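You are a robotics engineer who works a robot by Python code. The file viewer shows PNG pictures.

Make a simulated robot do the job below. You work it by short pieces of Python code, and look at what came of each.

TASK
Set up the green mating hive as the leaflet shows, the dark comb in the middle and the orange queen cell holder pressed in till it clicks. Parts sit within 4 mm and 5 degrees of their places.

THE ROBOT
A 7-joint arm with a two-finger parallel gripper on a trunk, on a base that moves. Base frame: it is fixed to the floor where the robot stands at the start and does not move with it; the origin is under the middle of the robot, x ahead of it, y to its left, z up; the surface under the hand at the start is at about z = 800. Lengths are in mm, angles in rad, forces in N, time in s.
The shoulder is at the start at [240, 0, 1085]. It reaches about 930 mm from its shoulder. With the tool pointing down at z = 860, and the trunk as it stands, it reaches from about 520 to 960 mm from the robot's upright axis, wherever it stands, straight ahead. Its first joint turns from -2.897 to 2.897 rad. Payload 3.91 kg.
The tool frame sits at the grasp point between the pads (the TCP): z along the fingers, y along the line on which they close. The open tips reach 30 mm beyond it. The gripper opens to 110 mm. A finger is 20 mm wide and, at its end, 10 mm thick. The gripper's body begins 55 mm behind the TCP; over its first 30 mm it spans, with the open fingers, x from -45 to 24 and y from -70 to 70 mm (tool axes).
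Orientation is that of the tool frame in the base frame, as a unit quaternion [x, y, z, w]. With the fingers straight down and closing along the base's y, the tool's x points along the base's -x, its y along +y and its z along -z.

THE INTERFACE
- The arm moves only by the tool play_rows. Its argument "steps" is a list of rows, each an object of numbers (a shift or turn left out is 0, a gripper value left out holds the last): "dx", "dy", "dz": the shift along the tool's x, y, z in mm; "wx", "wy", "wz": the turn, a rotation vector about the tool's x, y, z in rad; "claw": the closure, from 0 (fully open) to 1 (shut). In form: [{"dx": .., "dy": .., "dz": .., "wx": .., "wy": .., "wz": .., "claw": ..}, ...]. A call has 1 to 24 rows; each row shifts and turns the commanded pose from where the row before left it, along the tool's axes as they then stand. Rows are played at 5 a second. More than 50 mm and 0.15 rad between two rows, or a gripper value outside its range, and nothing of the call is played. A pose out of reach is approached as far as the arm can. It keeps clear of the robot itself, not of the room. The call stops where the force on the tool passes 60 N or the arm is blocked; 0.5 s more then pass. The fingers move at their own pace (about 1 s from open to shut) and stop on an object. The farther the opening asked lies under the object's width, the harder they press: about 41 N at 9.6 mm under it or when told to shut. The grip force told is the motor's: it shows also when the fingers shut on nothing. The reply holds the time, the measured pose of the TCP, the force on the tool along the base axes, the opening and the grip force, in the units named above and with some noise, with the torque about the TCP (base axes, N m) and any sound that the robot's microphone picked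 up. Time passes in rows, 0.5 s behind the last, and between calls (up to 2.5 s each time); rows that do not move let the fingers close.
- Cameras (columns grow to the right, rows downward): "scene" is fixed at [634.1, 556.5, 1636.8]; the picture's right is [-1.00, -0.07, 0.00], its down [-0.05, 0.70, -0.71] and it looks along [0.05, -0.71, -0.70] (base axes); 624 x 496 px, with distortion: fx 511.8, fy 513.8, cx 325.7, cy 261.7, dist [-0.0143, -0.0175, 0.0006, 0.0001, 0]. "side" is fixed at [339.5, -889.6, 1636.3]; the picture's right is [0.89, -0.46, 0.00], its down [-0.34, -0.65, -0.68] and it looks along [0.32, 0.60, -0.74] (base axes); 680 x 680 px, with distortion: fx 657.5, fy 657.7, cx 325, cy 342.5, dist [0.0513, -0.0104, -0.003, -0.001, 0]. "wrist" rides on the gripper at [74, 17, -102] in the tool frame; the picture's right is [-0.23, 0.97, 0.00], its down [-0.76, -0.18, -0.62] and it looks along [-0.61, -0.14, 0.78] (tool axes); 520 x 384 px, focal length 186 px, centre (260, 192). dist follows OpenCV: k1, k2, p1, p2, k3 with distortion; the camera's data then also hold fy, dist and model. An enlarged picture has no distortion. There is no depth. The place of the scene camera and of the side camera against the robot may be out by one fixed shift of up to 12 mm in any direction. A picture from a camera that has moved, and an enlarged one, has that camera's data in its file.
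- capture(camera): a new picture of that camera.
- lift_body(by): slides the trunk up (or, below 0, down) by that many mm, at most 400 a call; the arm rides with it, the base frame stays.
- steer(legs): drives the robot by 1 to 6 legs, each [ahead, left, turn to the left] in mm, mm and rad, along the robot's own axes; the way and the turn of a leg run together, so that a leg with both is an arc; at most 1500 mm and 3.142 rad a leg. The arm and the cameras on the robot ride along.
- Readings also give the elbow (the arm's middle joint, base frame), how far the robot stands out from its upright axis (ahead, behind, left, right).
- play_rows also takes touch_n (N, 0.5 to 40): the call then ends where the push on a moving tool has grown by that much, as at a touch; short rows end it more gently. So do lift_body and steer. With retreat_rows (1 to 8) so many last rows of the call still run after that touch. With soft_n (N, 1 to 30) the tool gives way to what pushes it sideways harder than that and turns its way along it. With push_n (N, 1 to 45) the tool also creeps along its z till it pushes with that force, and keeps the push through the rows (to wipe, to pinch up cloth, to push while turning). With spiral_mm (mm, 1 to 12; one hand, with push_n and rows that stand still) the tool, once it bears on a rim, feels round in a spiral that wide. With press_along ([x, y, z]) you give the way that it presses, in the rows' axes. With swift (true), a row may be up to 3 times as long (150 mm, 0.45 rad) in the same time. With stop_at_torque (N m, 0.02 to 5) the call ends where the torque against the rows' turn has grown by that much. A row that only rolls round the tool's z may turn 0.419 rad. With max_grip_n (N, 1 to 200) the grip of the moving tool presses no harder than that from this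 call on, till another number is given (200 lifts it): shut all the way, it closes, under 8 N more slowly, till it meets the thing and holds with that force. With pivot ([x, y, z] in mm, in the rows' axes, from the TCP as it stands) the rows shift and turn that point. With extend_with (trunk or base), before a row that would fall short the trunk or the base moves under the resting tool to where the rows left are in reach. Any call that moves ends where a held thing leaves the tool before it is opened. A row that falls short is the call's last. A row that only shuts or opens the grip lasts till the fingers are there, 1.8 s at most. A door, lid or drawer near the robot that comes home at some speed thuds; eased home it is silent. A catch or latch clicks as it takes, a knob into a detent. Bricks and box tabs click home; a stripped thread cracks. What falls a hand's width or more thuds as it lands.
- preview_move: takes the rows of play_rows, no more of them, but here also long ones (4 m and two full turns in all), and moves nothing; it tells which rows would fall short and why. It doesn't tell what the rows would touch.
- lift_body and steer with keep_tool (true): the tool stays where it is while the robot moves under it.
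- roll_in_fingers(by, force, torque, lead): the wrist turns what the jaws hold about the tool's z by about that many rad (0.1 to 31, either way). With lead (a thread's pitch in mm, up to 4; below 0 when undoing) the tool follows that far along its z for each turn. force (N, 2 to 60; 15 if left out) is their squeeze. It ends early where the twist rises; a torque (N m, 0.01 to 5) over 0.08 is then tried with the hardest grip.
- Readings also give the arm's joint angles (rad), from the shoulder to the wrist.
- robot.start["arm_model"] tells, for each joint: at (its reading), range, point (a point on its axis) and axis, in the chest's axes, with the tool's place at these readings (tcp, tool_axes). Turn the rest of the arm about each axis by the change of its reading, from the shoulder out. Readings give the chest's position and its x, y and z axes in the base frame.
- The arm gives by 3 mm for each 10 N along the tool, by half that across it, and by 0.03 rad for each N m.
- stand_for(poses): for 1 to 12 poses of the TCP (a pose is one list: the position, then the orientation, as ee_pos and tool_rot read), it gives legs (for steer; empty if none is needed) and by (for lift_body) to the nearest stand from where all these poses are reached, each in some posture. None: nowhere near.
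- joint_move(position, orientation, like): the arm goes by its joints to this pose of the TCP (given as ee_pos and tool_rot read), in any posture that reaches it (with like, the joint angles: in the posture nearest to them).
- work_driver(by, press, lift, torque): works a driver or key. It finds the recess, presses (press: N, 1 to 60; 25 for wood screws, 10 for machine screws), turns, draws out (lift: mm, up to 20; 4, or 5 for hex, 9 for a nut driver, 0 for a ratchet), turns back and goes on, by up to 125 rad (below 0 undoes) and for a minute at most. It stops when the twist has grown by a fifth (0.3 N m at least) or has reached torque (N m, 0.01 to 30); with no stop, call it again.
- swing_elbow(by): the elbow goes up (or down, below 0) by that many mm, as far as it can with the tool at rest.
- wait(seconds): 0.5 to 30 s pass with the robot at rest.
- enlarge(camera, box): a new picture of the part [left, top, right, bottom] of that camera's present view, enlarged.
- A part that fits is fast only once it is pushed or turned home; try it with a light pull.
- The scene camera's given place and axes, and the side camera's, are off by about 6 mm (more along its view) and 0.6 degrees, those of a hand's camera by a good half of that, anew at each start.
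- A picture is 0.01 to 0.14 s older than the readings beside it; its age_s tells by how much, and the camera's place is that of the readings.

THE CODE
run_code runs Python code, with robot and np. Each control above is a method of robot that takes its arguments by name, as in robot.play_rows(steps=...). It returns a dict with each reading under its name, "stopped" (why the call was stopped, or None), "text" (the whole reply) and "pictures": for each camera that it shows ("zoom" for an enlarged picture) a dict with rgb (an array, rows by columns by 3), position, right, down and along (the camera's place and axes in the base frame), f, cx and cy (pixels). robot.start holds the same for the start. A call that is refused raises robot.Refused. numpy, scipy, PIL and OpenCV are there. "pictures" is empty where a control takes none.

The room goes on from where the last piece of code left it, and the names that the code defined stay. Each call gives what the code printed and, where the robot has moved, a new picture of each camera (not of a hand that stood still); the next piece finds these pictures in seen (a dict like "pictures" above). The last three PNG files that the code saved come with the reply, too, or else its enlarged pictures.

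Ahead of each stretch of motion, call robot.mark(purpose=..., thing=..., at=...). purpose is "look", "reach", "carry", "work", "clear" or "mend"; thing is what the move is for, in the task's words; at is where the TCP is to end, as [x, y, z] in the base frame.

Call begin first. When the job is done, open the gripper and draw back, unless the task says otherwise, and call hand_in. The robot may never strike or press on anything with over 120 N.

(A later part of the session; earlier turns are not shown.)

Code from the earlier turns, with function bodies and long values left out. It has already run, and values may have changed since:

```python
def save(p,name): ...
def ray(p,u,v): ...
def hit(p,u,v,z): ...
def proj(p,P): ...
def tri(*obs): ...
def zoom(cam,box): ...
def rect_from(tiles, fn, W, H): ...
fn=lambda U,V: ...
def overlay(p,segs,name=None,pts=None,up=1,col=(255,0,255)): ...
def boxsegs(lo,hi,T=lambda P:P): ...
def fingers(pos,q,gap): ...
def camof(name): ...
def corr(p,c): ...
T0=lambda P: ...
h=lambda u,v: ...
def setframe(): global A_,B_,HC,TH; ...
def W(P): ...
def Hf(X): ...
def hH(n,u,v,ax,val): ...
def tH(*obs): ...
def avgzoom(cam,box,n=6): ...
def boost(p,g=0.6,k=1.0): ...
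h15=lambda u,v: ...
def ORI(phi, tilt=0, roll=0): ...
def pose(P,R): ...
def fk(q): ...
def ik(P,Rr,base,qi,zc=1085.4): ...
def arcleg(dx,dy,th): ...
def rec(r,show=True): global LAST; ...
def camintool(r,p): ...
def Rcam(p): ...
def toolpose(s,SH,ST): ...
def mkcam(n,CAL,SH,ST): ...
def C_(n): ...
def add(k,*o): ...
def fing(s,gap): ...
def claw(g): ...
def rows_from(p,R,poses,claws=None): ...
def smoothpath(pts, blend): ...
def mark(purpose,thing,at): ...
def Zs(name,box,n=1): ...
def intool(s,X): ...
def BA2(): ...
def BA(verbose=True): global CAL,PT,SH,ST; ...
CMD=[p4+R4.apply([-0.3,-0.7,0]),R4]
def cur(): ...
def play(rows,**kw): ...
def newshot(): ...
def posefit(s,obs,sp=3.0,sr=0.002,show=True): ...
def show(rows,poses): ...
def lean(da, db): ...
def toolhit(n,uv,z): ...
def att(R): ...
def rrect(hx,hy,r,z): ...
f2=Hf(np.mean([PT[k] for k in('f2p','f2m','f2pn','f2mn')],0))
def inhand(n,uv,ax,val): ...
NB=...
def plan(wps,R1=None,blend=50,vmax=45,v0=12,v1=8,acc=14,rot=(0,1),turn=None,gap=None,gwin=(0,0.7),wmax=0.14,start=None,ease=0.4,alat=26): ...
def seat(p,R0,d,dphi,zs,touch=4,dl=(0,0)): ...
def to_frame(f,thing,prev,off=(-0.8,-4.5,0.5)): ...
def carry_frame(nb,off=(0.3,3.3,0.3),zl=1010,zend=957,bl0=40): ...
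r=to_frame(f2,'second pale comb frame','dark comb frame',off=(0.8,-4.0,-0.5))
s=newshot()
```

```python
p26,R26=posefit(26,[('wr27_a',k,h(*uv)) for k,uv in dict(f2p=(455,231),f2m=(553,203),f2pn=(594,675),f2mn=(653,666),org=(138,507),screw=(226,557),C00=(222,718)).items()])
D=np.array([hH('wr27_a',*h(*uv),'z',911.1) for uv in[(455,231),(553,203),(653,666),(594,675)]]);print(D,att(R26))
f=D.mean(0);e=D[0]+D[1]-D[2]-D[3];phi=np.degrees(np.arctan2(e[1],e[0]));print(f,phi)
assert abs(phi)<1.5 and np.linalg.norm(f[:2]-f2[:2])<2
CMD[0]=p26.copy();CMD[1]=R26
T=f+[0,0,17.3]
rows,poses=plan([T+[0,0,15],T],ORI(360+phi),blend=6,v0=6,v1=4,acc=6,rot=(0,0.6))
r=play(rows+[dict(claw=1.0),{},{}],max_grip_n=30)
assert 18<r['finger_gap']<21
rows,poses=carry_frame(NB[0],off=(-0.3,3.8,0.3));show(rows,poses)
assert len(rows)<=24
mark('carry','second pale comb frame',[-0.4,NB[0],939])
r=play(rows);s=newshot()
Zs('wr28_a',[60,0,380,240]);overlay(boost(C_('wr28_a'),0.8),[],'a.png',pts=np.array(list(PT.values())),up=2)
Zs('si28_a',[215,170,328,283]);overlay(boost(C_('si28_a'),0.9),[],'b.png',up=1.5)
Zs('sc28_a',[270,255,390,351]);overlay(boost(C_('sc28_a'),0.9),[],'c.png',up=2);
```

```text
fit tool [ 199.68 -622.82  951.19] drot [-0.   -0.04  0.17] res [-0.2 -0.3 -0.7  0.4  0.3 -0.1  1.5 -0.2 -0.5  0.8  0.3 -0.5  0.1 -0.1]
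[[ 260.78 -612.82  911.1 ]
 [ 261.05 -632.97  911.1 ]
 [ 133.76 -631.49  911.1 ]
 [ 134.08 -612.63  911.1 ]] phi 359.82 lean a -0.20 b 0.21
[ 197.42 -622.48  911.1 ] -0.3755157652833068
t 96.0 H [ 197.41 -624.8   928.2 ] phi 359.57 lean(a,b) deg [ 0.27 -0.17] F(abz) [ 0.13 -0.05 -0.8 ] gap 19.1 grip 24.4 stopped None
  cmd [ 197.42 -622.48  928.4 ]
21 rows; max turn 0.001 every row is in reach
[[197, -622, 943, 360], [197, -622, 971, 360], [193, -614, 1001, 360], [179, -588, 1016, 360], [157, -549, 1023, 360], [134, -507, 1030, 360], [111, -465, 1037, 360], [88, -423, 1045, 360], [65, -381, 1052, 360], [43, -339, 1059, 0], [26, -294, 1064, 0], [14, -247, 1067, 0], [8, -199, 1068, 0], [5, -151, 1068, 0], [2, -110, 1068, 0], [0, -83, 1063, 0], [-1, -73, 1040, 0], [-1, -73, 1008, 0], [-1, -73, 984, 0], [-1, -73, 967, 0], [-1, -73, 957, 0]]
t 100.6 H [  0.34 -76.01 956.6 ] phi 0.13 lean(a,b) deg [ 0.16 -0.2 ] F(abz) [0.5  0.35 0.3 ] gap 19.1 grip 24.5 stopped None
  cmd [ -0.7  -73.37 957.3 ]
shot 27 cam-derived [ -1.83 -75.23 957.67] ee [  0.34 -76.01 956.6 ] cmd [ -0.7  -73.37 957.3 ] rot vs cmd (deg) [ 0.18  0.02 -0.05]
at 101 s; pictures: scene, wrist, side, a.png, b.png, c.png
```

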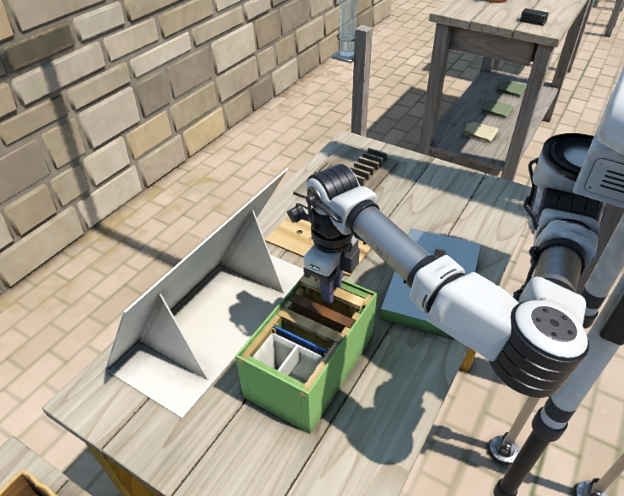

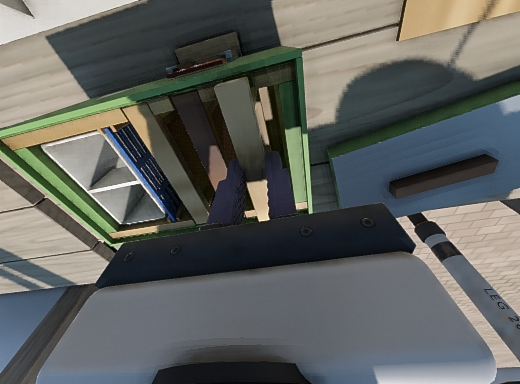

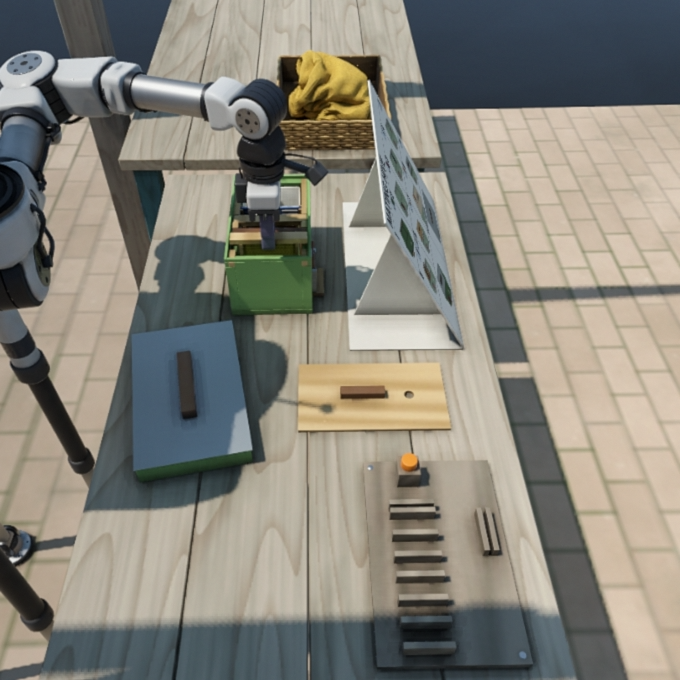

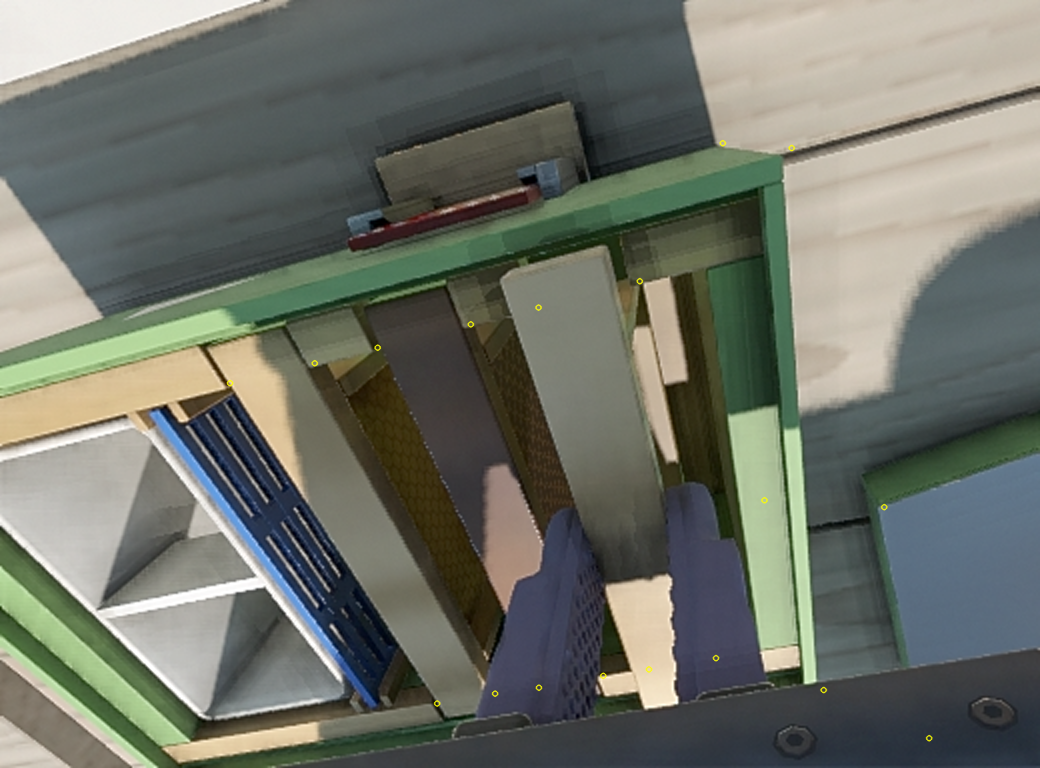

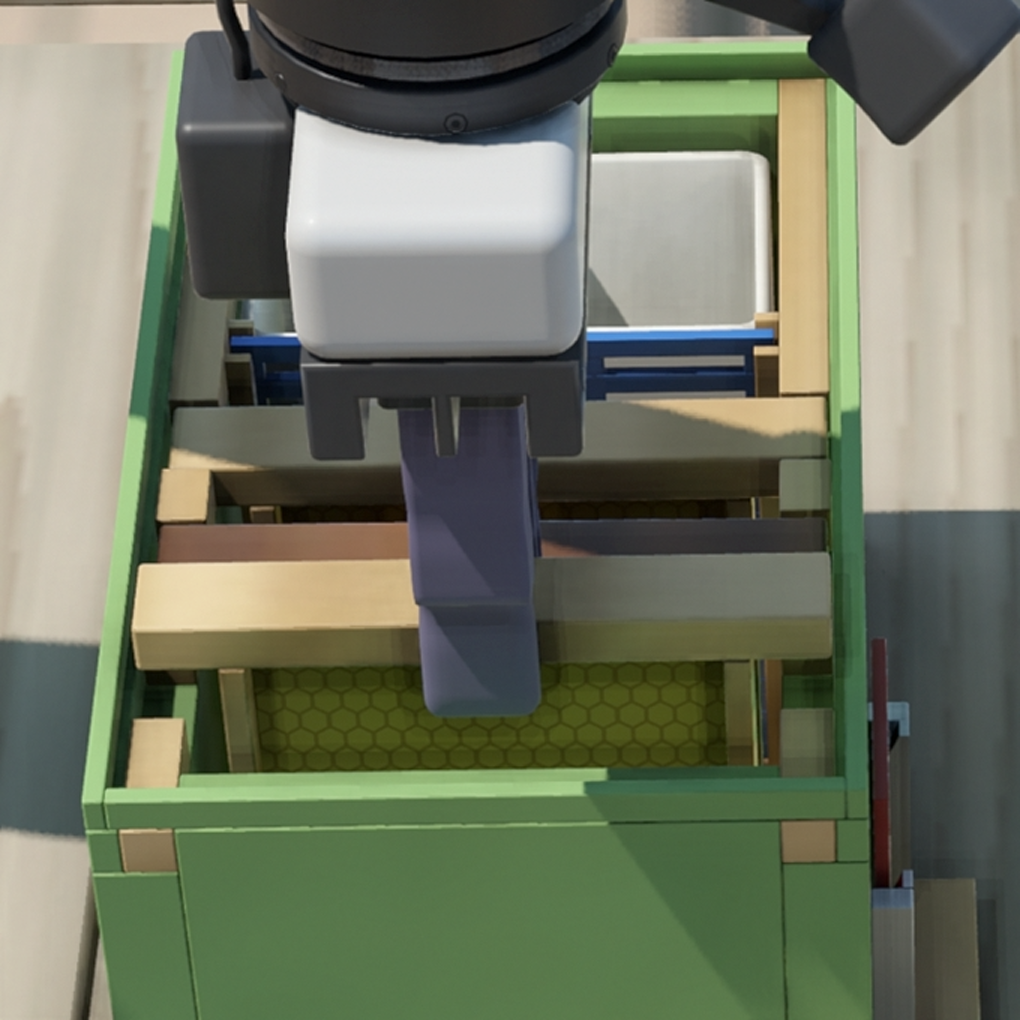

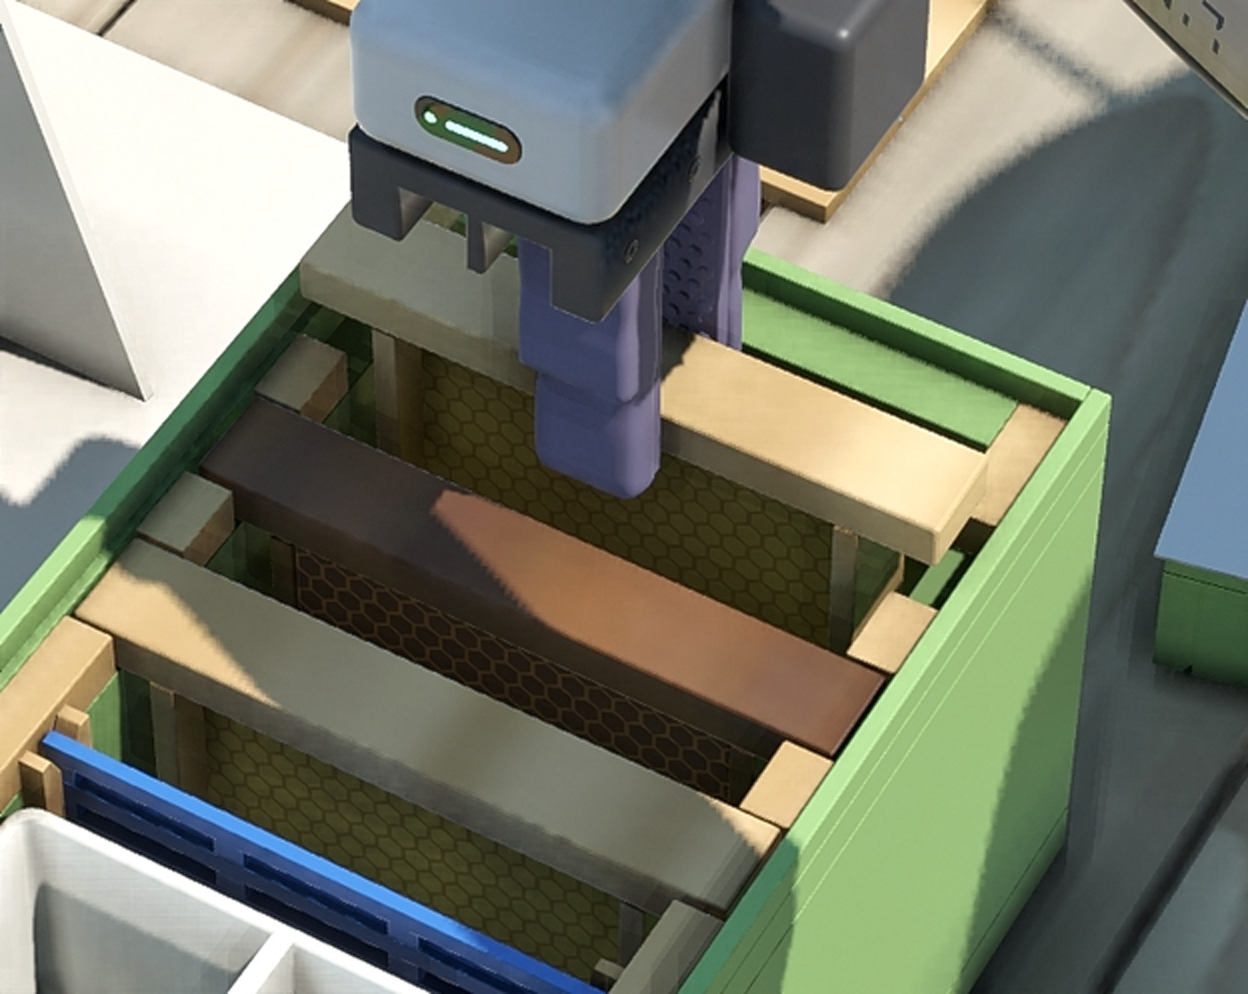

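```python
p27,R27=posefit(27,[('wr28_a',k,h(*uv)) for k,uv in dict(H10=(781,155),k0=(634,285),k1b=(465,328),k2a=(372,351),k2b=(309,367),k3=(224,388),n3=(437,704)).items()])
print(att(R27))
np_,nm_,fp_=tH(('si28_a',*h15(139,564)),('sc28_a',*h(935,534))),tH(('si28_a',*h15(132,631)),('sc28_a',*h(989,456))),tH(('si28_a',*h15(829,551)),('sc28_a',*h(299,263)));print(np_,nm_,fp_)
fe=[inhand('wr28_a',h(501,279),'z',17.3),inhand('wr28_a',h(606,250),'z',17.3)];FE=[Hf(p27+R27.apply(x)) for x in fe];print(fe,FE)
nb=(np_[0][1]+nm_[0][1])/2;fb_=((fp_[0][1]-9.75)+(FE[0][1]+FE[1][1])/2)/2;ac=(np_[0][0]+nm_[0][0])/4+(fp_[0][0]+(FE[0][0]+FE[1][0])/2)/4
d=(-0.45-ac,NB[0]-0.15-(nb+fb_)/2);dphi=-np.degrees((fb_-nb)/127)-0.05;print(nb,fb_,ac,d,dphi)
if max(map(abs,d))<3 and abs(dphi)<1:
    r=seat(p27,R27,d,dphi,(1.5,5,9,13,16,18,20,22));s=newshot()
    Zs('si29_a',[215,170,328,283]);overlay(boost(C_('si29_a'),0.8),[],'b.png',up=1.5)
    Zs('wr29_a',[185,50,295,131],3);overlay(boost(C_('wr29_a'),0.6,1.3),[],'a.png',up=2);
```

```text
fit tool [ -0.11 -76.43 957.37] drot [-0.    0.04 -0.05] res [ 0.5 -0.5 -0.8  0.3 -0.2  0.2  0.1  0.3  0.3  0.1  0.7 -0.5 -1.7  0.3]
phi 0.11 lean a 0.14 b -0.13
(array([-62.94, -66.91, 940.29]), array([0.24, 0.24])) (array([-62.87, -86.89, 940.53]), array([0.12, 0.12])) (array([ 63.73, -66.43, 940.32]), array([0.06, 0.06]))
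[array([63.75, -9.77, 17.3 ]), array([63.93, 10.01, 17.3 ])] [array([ 63.58, -66.51, 939.94]), array([ 63.8 , -86.29, 939.89])]
-76.8964540645866 -76.28808299955082 0.40095724940550426 (np.float64(-0.8509572494055042), np.float64(-0.726881420440094)) -0.32446531027109676
t 102.5 H [ -0.54 -74.21 936.7 ] phi 359.68 lean(a,b) deg [ 0.16 -0.2 ] F(abz) [ 0.3  -1.08  3.1 ] gap 19.1 grip 24.9 stopped None
  cmd [ -0.96 -77.16 935.37]
shot 28 cam-derived [ -2.19 -74.94 937.58] ee [ -0.54 -74.21 936.7 ] cmd [ -0.96 -77.16 935.37] rot vs cmd (deg) [ 0.12 -0.04 -0.12]
at 103 s; pictures: scene, wrist, side, b.png, a.png
```

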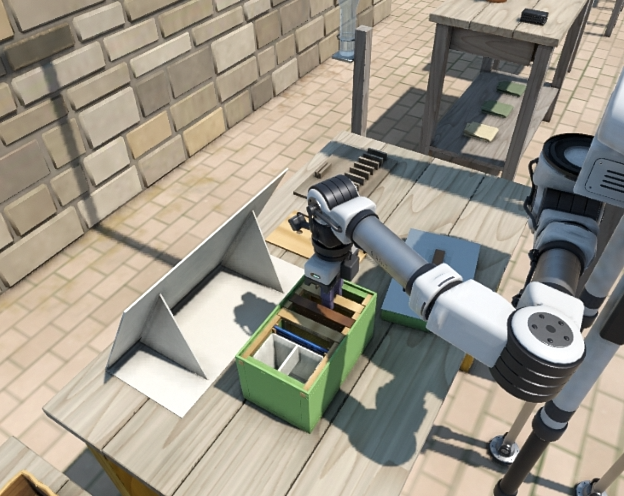

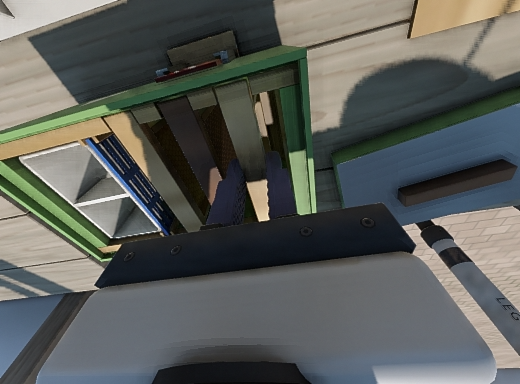

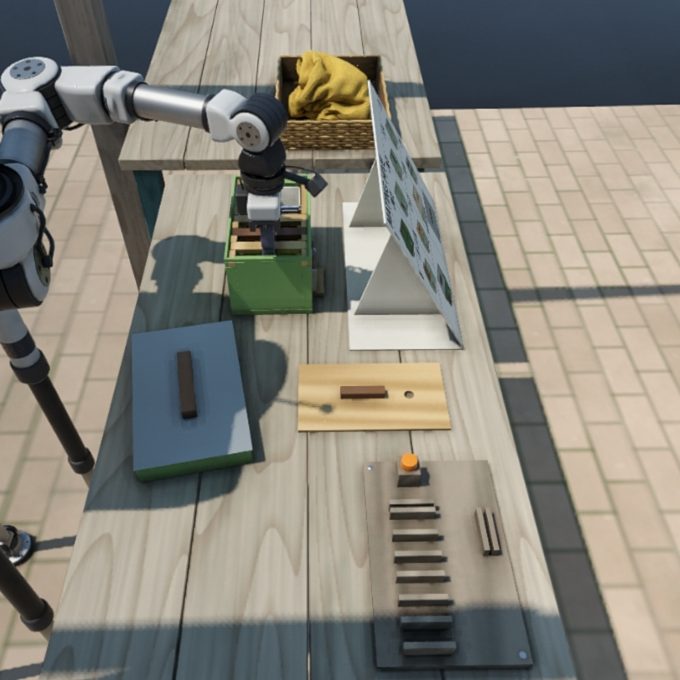

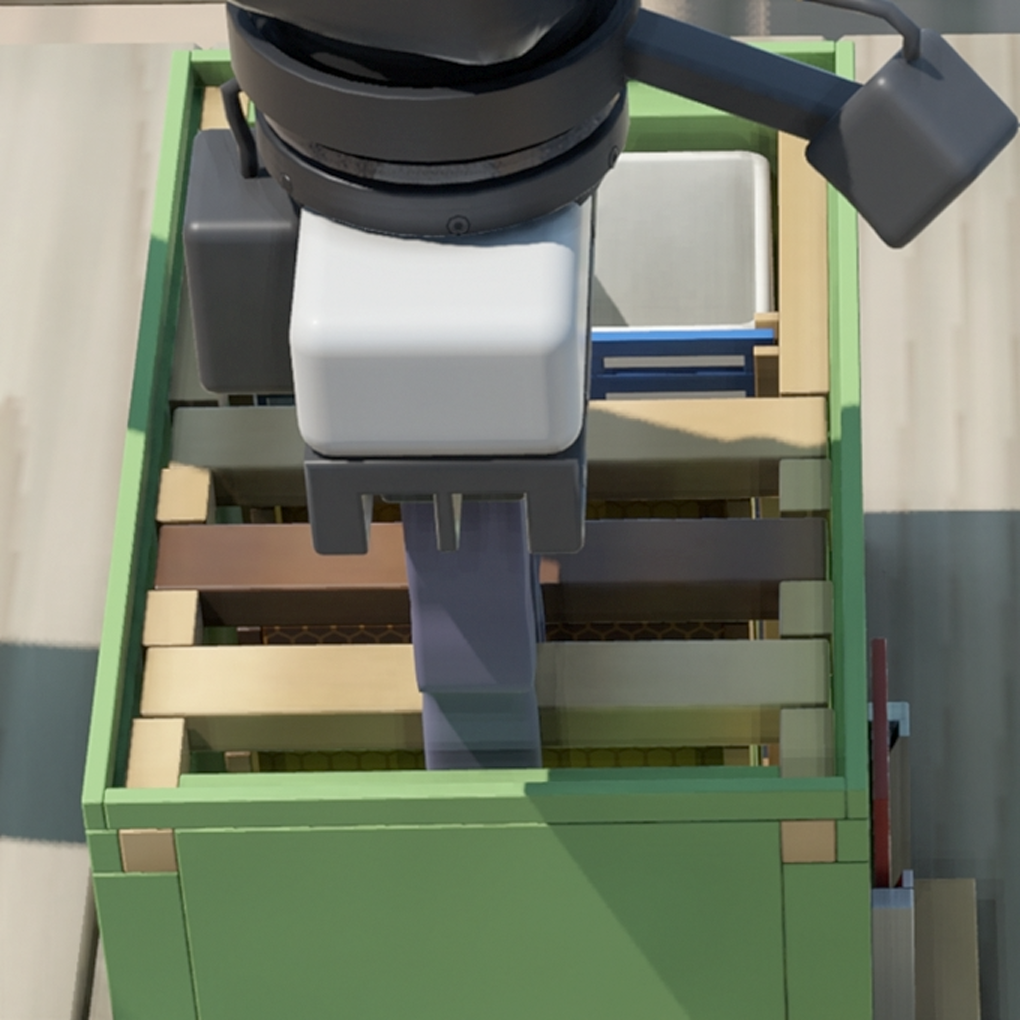

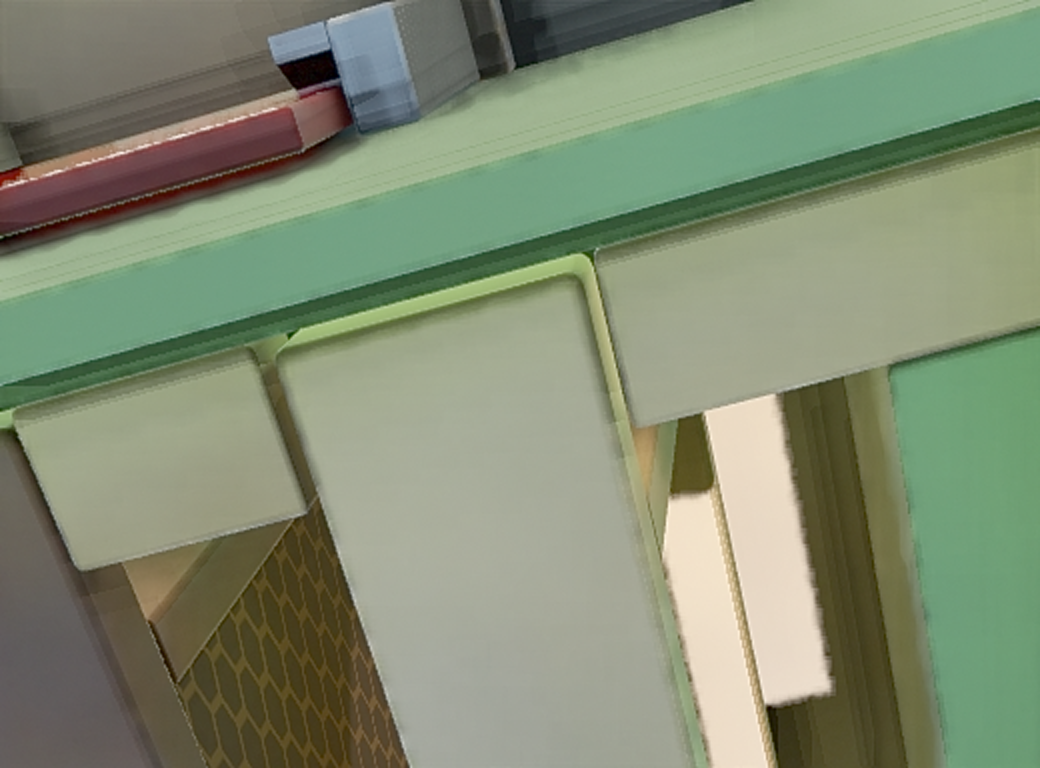

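```python
hd=np.mean([tH(('sc_cover',257,198),('si_cover',379,262))[0],tH(('sc_cover',383,248),('si_cover',201,265))[0],tH(('sc_cover',398,231),('si_cover',201,296))[0],tH(('sc_cover',273,181),('si_cover',381,293))[0]],0)
CV=np.array([Hf(PT[k]) for k in('C00','C10','C11','C01')]);print(hd,CV,CV.mean(0),Hf(PT['hole']))
CMD[0][2]=937.0;c=Hf(CMD[0])
mark('clear','second pale comb frame',[c[0],c[1],975])
r=play([dict(claw=claw(27))])
G=np.array([152,hd[1],CV[:,2].mean()+32.5]);hov=G+[0,0,21]+np.array([0,-2,0])
rows,poses=plan([[c[0],c[1],985],[45,-250,980],[hov[0],hov[1],945],hov],ORI(359.6),blend=[24,70,45],v0=10,v1=6,acc=13,vmax=48,gap=30,gwin=(0.3,1))
show(rows,poses)
mark('reach','cover board',G)
r=play(rows);s=newshot();print(r['elbow'],Hf(r['elbow']))
Zs('wr30_a',[90,0,420,240]);overlay(C_('wr30_a'),fing(s,r['finger_gap']),'a.png',pts=np.array(list(PT.values())),up=2);
```

```text
[ 146.34 -308.81  819.39] [[  45.73 -373.48  805.46]
 [ 275.87 -375.08  805.53]
 [ 277.15 -244.39  805.44]
 [  46.52 -242.38  805.43]] [ 161.31 -308.83  805.46] [ 220.12 -309.52  805.62]
t 103.5 H [ -1.22 -75.1  934.9 ] phi 359.68 lean(a,b) deg [ 0.16 -0.2 ] F(abz) [-0.04  0.54 -0.7 ] gap 26.9 grip 0.2 stopped None
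  cmd [ -0.96 -77.16 937.  ]
13 rows; max turn 0.001 every row is in reach
[[-1, -77, 953, 360], [0, -81, 977, 360], [6, -103, 984, 360], [15, -138, 983, 360], [27, -183, 982, 360], [45, -226, 979, 360], [74, -263, 970, 360], [111, -287, 958, 360], [140, -304, 940, 360], [151, -310, 911, 360], [152, -311, 886, 360], [152, -311, 869, 360], [152, -311, 859, 360]]
t 106.5 H [ 152.3 -309.4  856.6] phi 359.55 lean(a,b) deg [ 0.16 -0.2 ] F(abz) [-0.14 -0.18  0.9 ] gap 30.2 grip 0.0 stopped None
  cmd [ 152.   -310.81  858.96]
shot 29 cam-derived [ 151.83 -307.75  857.56] ee [ 152.3 -309.4  856.6] cmd [ 152.   -310.81  858.96] rot vs cmd (deg) [ 0.13 -0.15 -0.04]
[604.1, -4.7, 1114.6] [ -83.4   -44.02 1114.6 ]
at 106 s; pictures: scene, wrist, side, a.png
```

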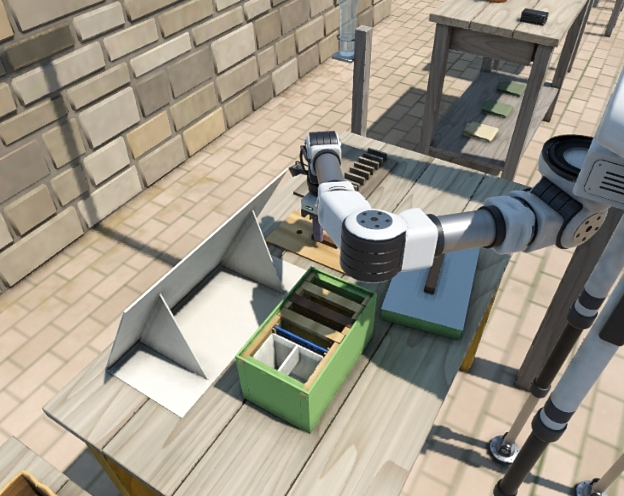

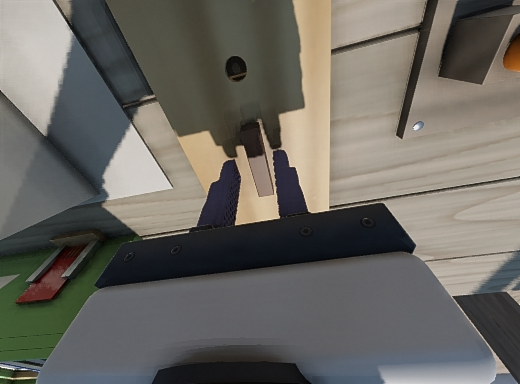

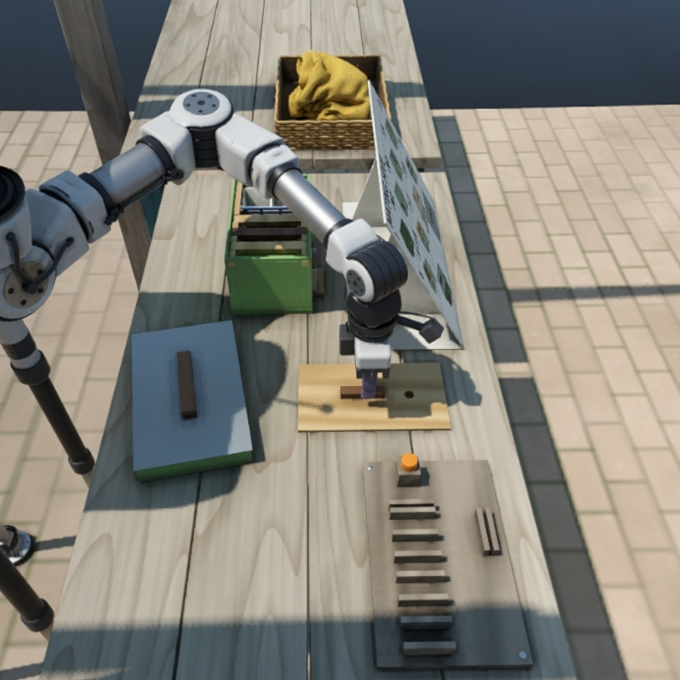

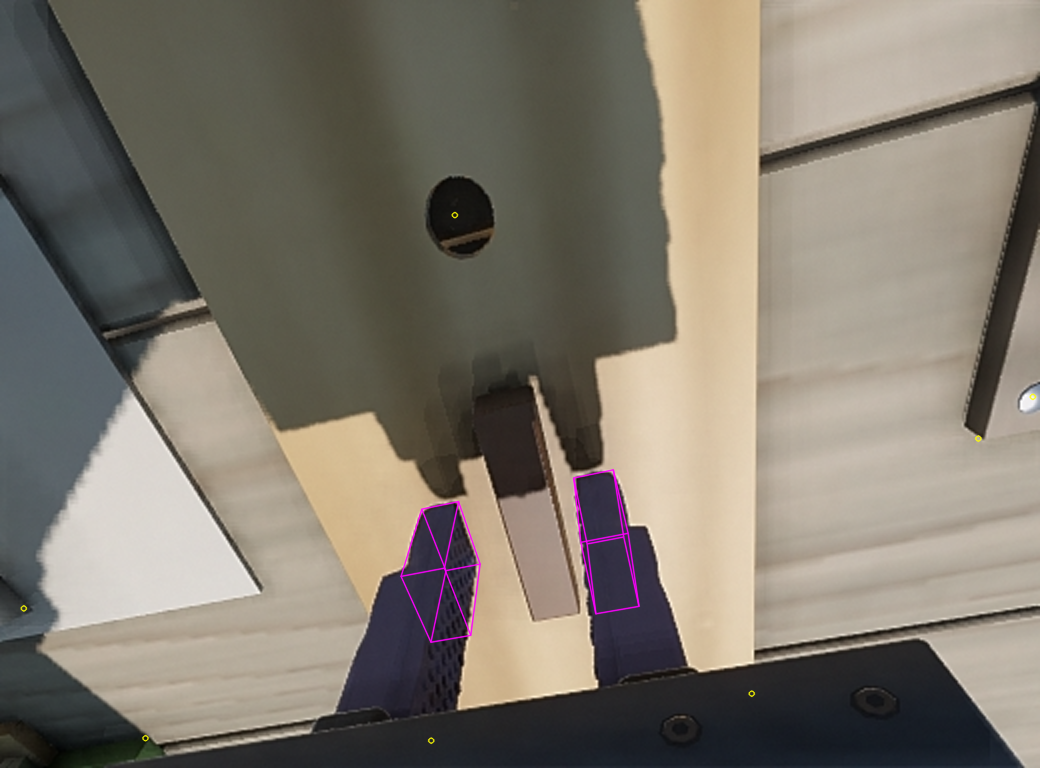

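```python
p29,R29=posefit(29,[('wr30_a',k,h(*uv)) for k,uv in dict(hole=(460,217),K00=(984,438),gus=(31,610),screw=(1033,398)).items()]);print(att(R29))
HD=np.array([hH('wr30_a',*h(*uv),'z',819.4) for uv in[(472,414),(531,399),(579,613),(533,621)]]);print('handle',HD)
print('edges',np.array([hH('wr30_a',*h(*uv),'z',805.45) for uv in[(47,0),(368,615),(761,0),(752,660)]]))
Zs('wr30_h',[205,45,265,91],3);overlay(boost(C_('wr30_h'),0.6,1.3),[],'a.png',up=2)
Zs('wr30_o',[400,0,520,140]);overlay(boost(C_('wr30_o'),0.8,1.0),[],'b.png',up=2)
e=HD[0]+HD[1]-HD[2]-HD[3];print(np.degrees(np.arctan2(e[1],e[0])),HD.mean(0))
```

```text
fit tool [ 152.96 -308.1   858.26] drot [-0.  -0.  -0.1] res [ 0.3  0.4 -1.5  0.4 -0.5 -0.5  1.2 -0.4]
phi 359.46 lean a -0.08 b -0.19
handle [[ 181.18 -301.47  819.4 ]
 [ 181.46 -316.67  819.4 ]
 [ 112.15 -315.62  819.4 ]
 [ 112.23 -300.65  819.4 ]]
edges [[ 271.03 -243.8   805.45]
 [ 116.57 -242.38  805.45]
 [ 240.08 -375.35  805.45]
 [  64.1  -372.61  805.45]]
-0.7709025378478553 [ 146.75 -308.6   819.4 ]
at 106 s; pictures: a.png, b.png
```

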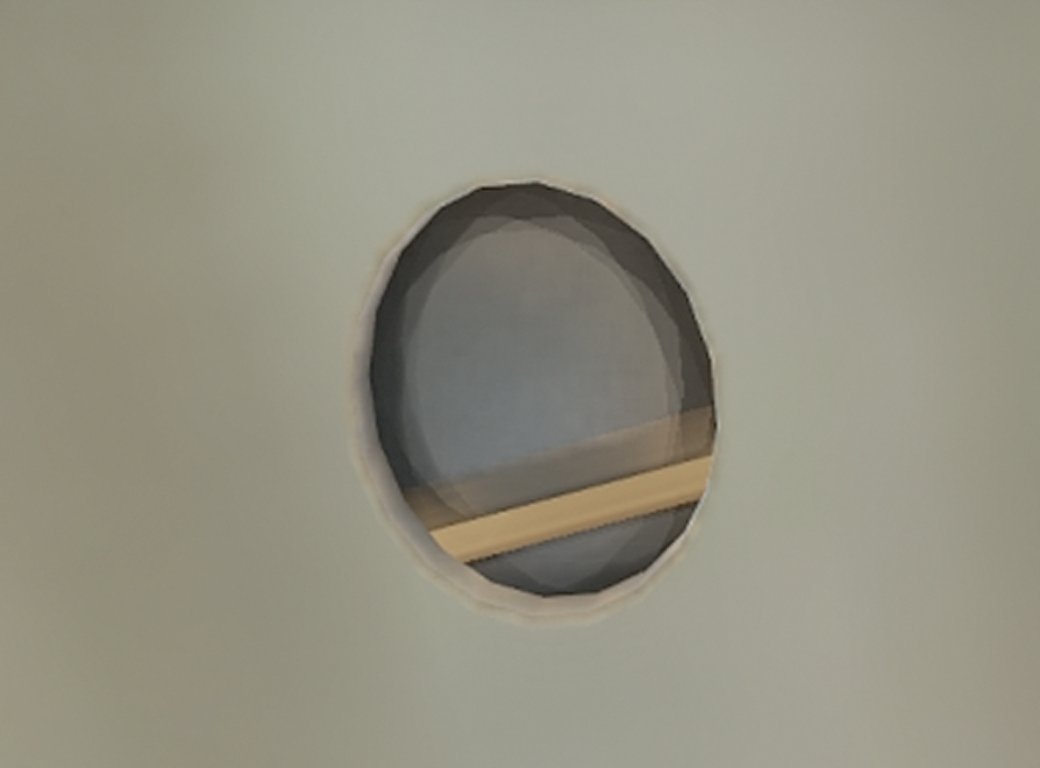

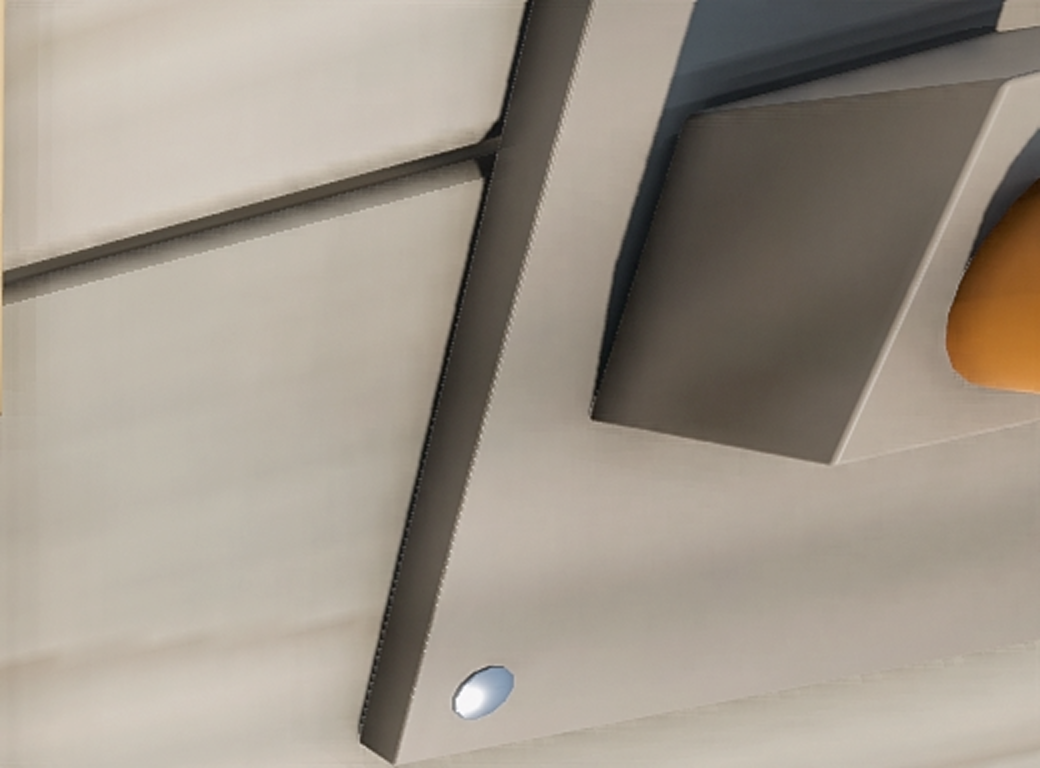

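```python
HO=np.array([hH('wr30_h',*h(*uv),'z',805.45) for uv in[(349,385),(719,420),(530,176),(560,628)]]);print(HO,np.linalg.norm(HO[0]-HO[1]),np.linalg.norm(HO[2]-HO[3]))
CMD[0]=p29.copy();CMD[1]=R29
T=np.array([152.5,-308.65,838.2])
rows,poses=plan([T],ORI(359.45),v0=6,v1=4,acc=6)
r=play(rows+[dict(claw=1.0),{},{}],max_grip_n=40);s=newshot()
Zs('wr31_a',[90,0,420,240]);overlay(boost(C_('wr31_a'),0.8),[],'a.png',pts=np.array(list(PT.values())),up=2)
c=Hf(CMD[0])
rows,poses=plan([[c[0],c[1],900],[75,-318,978],[8,-215,984],[-0.3,9,984],[-0.3,9,972]],ORI(270),blend=[35,45,70,10],v0=7,v1=5,acc=11,vmax=42,rot=(0.17,0.72),ease=0.4)
show(rows,poses)
gx,gy=np.meshgrid(np.linspace(-107,125,30),np.linspace(-66,66,14));BRD=np.stack([gx.ravel(),gy.ravel(),0*gx.ravel()+38],1)
def leafdist(Q):
    # distance of table-frame points from the leaflet's board and gussets, roughly
    a,b,z=Q.T;n=np.array([0.866,0.5]);t=np.clip(((a-172)*0.5+(1064-z)*0.866)/300,0,1)
    d=np.sqrt((a-(172+150*t))**2+(z-(1064-260*t))**2+np.maximum(-209-b,0)**2)
    g=np.sqrt(np.maximum(145+(z-803)*0.275-a,0)**2+(b+126)**2+np.maximum(z-1010,0)**2)
    return min(d.min(),g.min())
def hivedist(Q):
    a,b,z=Q.T;return np.sqrt(np.maximum(np.abs(a)-70,0)**2+np.maximum(np.abs(b)-120,0)**2+np.maximum(z-928.2,0)**2).min()
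print([(round(leafdist(Hf(p+q.apply(BRD)))),round(hivedist(Hf(p+q.apply(BRD))))) for p,q in poses])
```

```text
[[ 222.48 -301.88  805.45]
 [ 217.68 -316.86  805.45]
 [ 227.57 -311.59  805.45]
 [ 211.83 -307.9   805.45]] 15.725640908664891 16.16663423176201
t 108.5 H [ 152.2  -309.66  837.  ] phi 359.55 lean(a,b) deg [0.17 0.27] F(abz) [0.05 0.13 0.5 ] gap 15.3 grip 40.9 stopped None
  cmd [ 152.5  -308.65  838.2 ]
shot 30 cam-derived [ 149.99 -307.7   837.21] ee [ 152.2  -309.66  837.  ] cmd [ 152.5  -308.65  838.2 ] rot vs cmd (deg) [-0.24  0.21  0.09]
21 rows; max turn 0.136 every row is in reach
[[153, -309, 850, 359], [152, -309, 873, 359], [143, -310, 905, 359], [119, -313, 933, 355], [99, -314, 954, 348], [80, -310, 968, 340], [64, -297, 977, 332], [51, -281, 980, 324], [40, -264, 981, 317], [30, -246, 982, 309], [22, -228, 983, 301], [15, -207, 983, 293], [10, -185, 984, 285], [6, -158, 984, 278], [5, -125, 984, 270], [3, -86, 984, 270], [2, -53, 984, 270], [1, -26, 984, 270], [0, -5, 984, 270], [0, 8, 980, 270], [0, 9, 972, 270]]
[(49, 122), (42, 122), (39, 123), (51, 118), (70, 107), (85, 91), (93, 70), (99, 47), (105, 27), (111, 16), (118, 17), (122, 17), (118, 18), (115, 18), (114, 18), (115, 18), (116, 18), (117, 18), (118, 18), (118, 14), (116, 6)]
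at 109 s; pictures: scene, wrist, side, a.png
```

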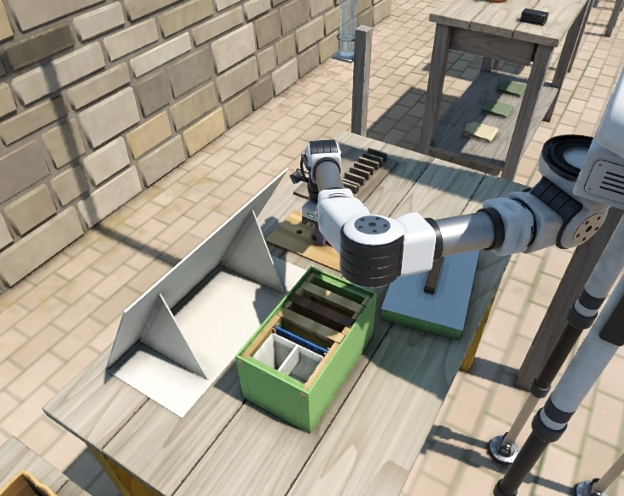

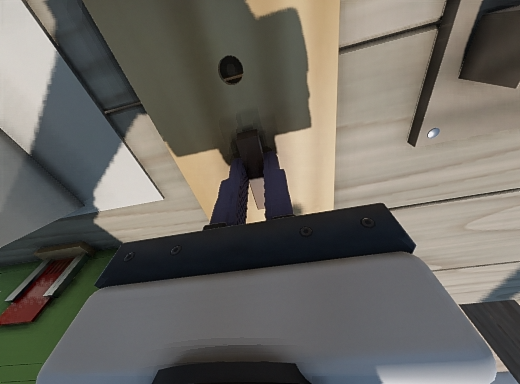

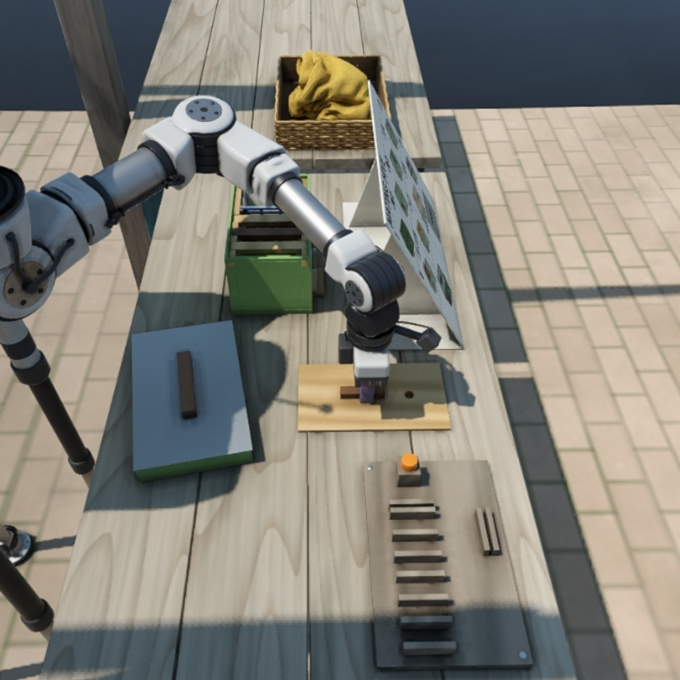

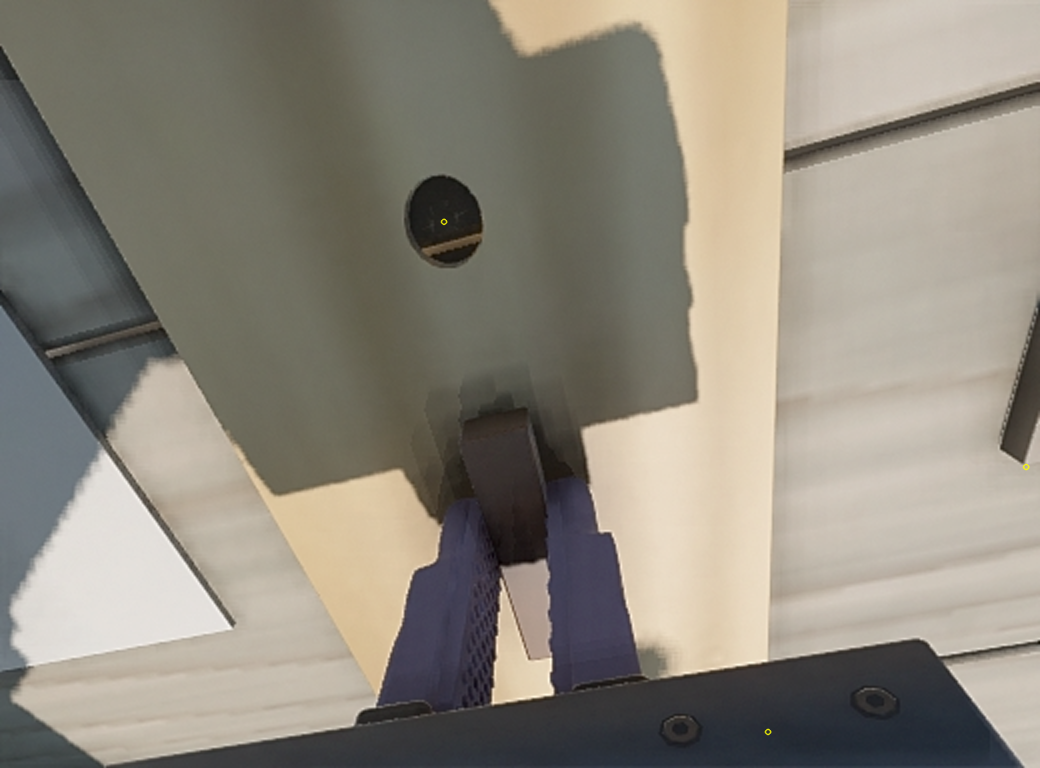

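```python
rows,poses=plan([[c[0],c[1],900],[75,-318,978],[8,-215,984],[-0.3,12,984],[-0.3,12,972]],ORI(270),blend=[35,45,70,10],v0=7,v1=5,acc=11,vmax=42,rot=(0.17,0.72),ease=0.4)
mark('carry','cover board',[-0.3,9,959])
r=play(rows);s=newshot()
Zs('si32_a',[205,155,335,285]);overlay(C_('si32_a'),[],'a.png',up=1.5)
Zs('sc32_a',[225,258,390,410]);overlay(C_('sc32_a'),[],'b.png',up=2);
```

```text
t 113.3 H [ -0.64  10.76 970.7 ] phi 270.46 lean(a,b) deg [0.28 0.23] F(abz) [-0.1  -0.71 -0.9 ] gap 15.3 grip 41.1 stopped None
  cmd [ -0.3  12.  972. ]
shot 31 cam-derived [ -1.26  12.33 970.18] ee [ -0.64  10.76 970.7 ] cmd [ -0.3  12.  972. ] rot vs cmd (deg) [-0.19  0.5   0.35]
at 113 s; pictures: scene, wrist, side, a.png, b.png
```

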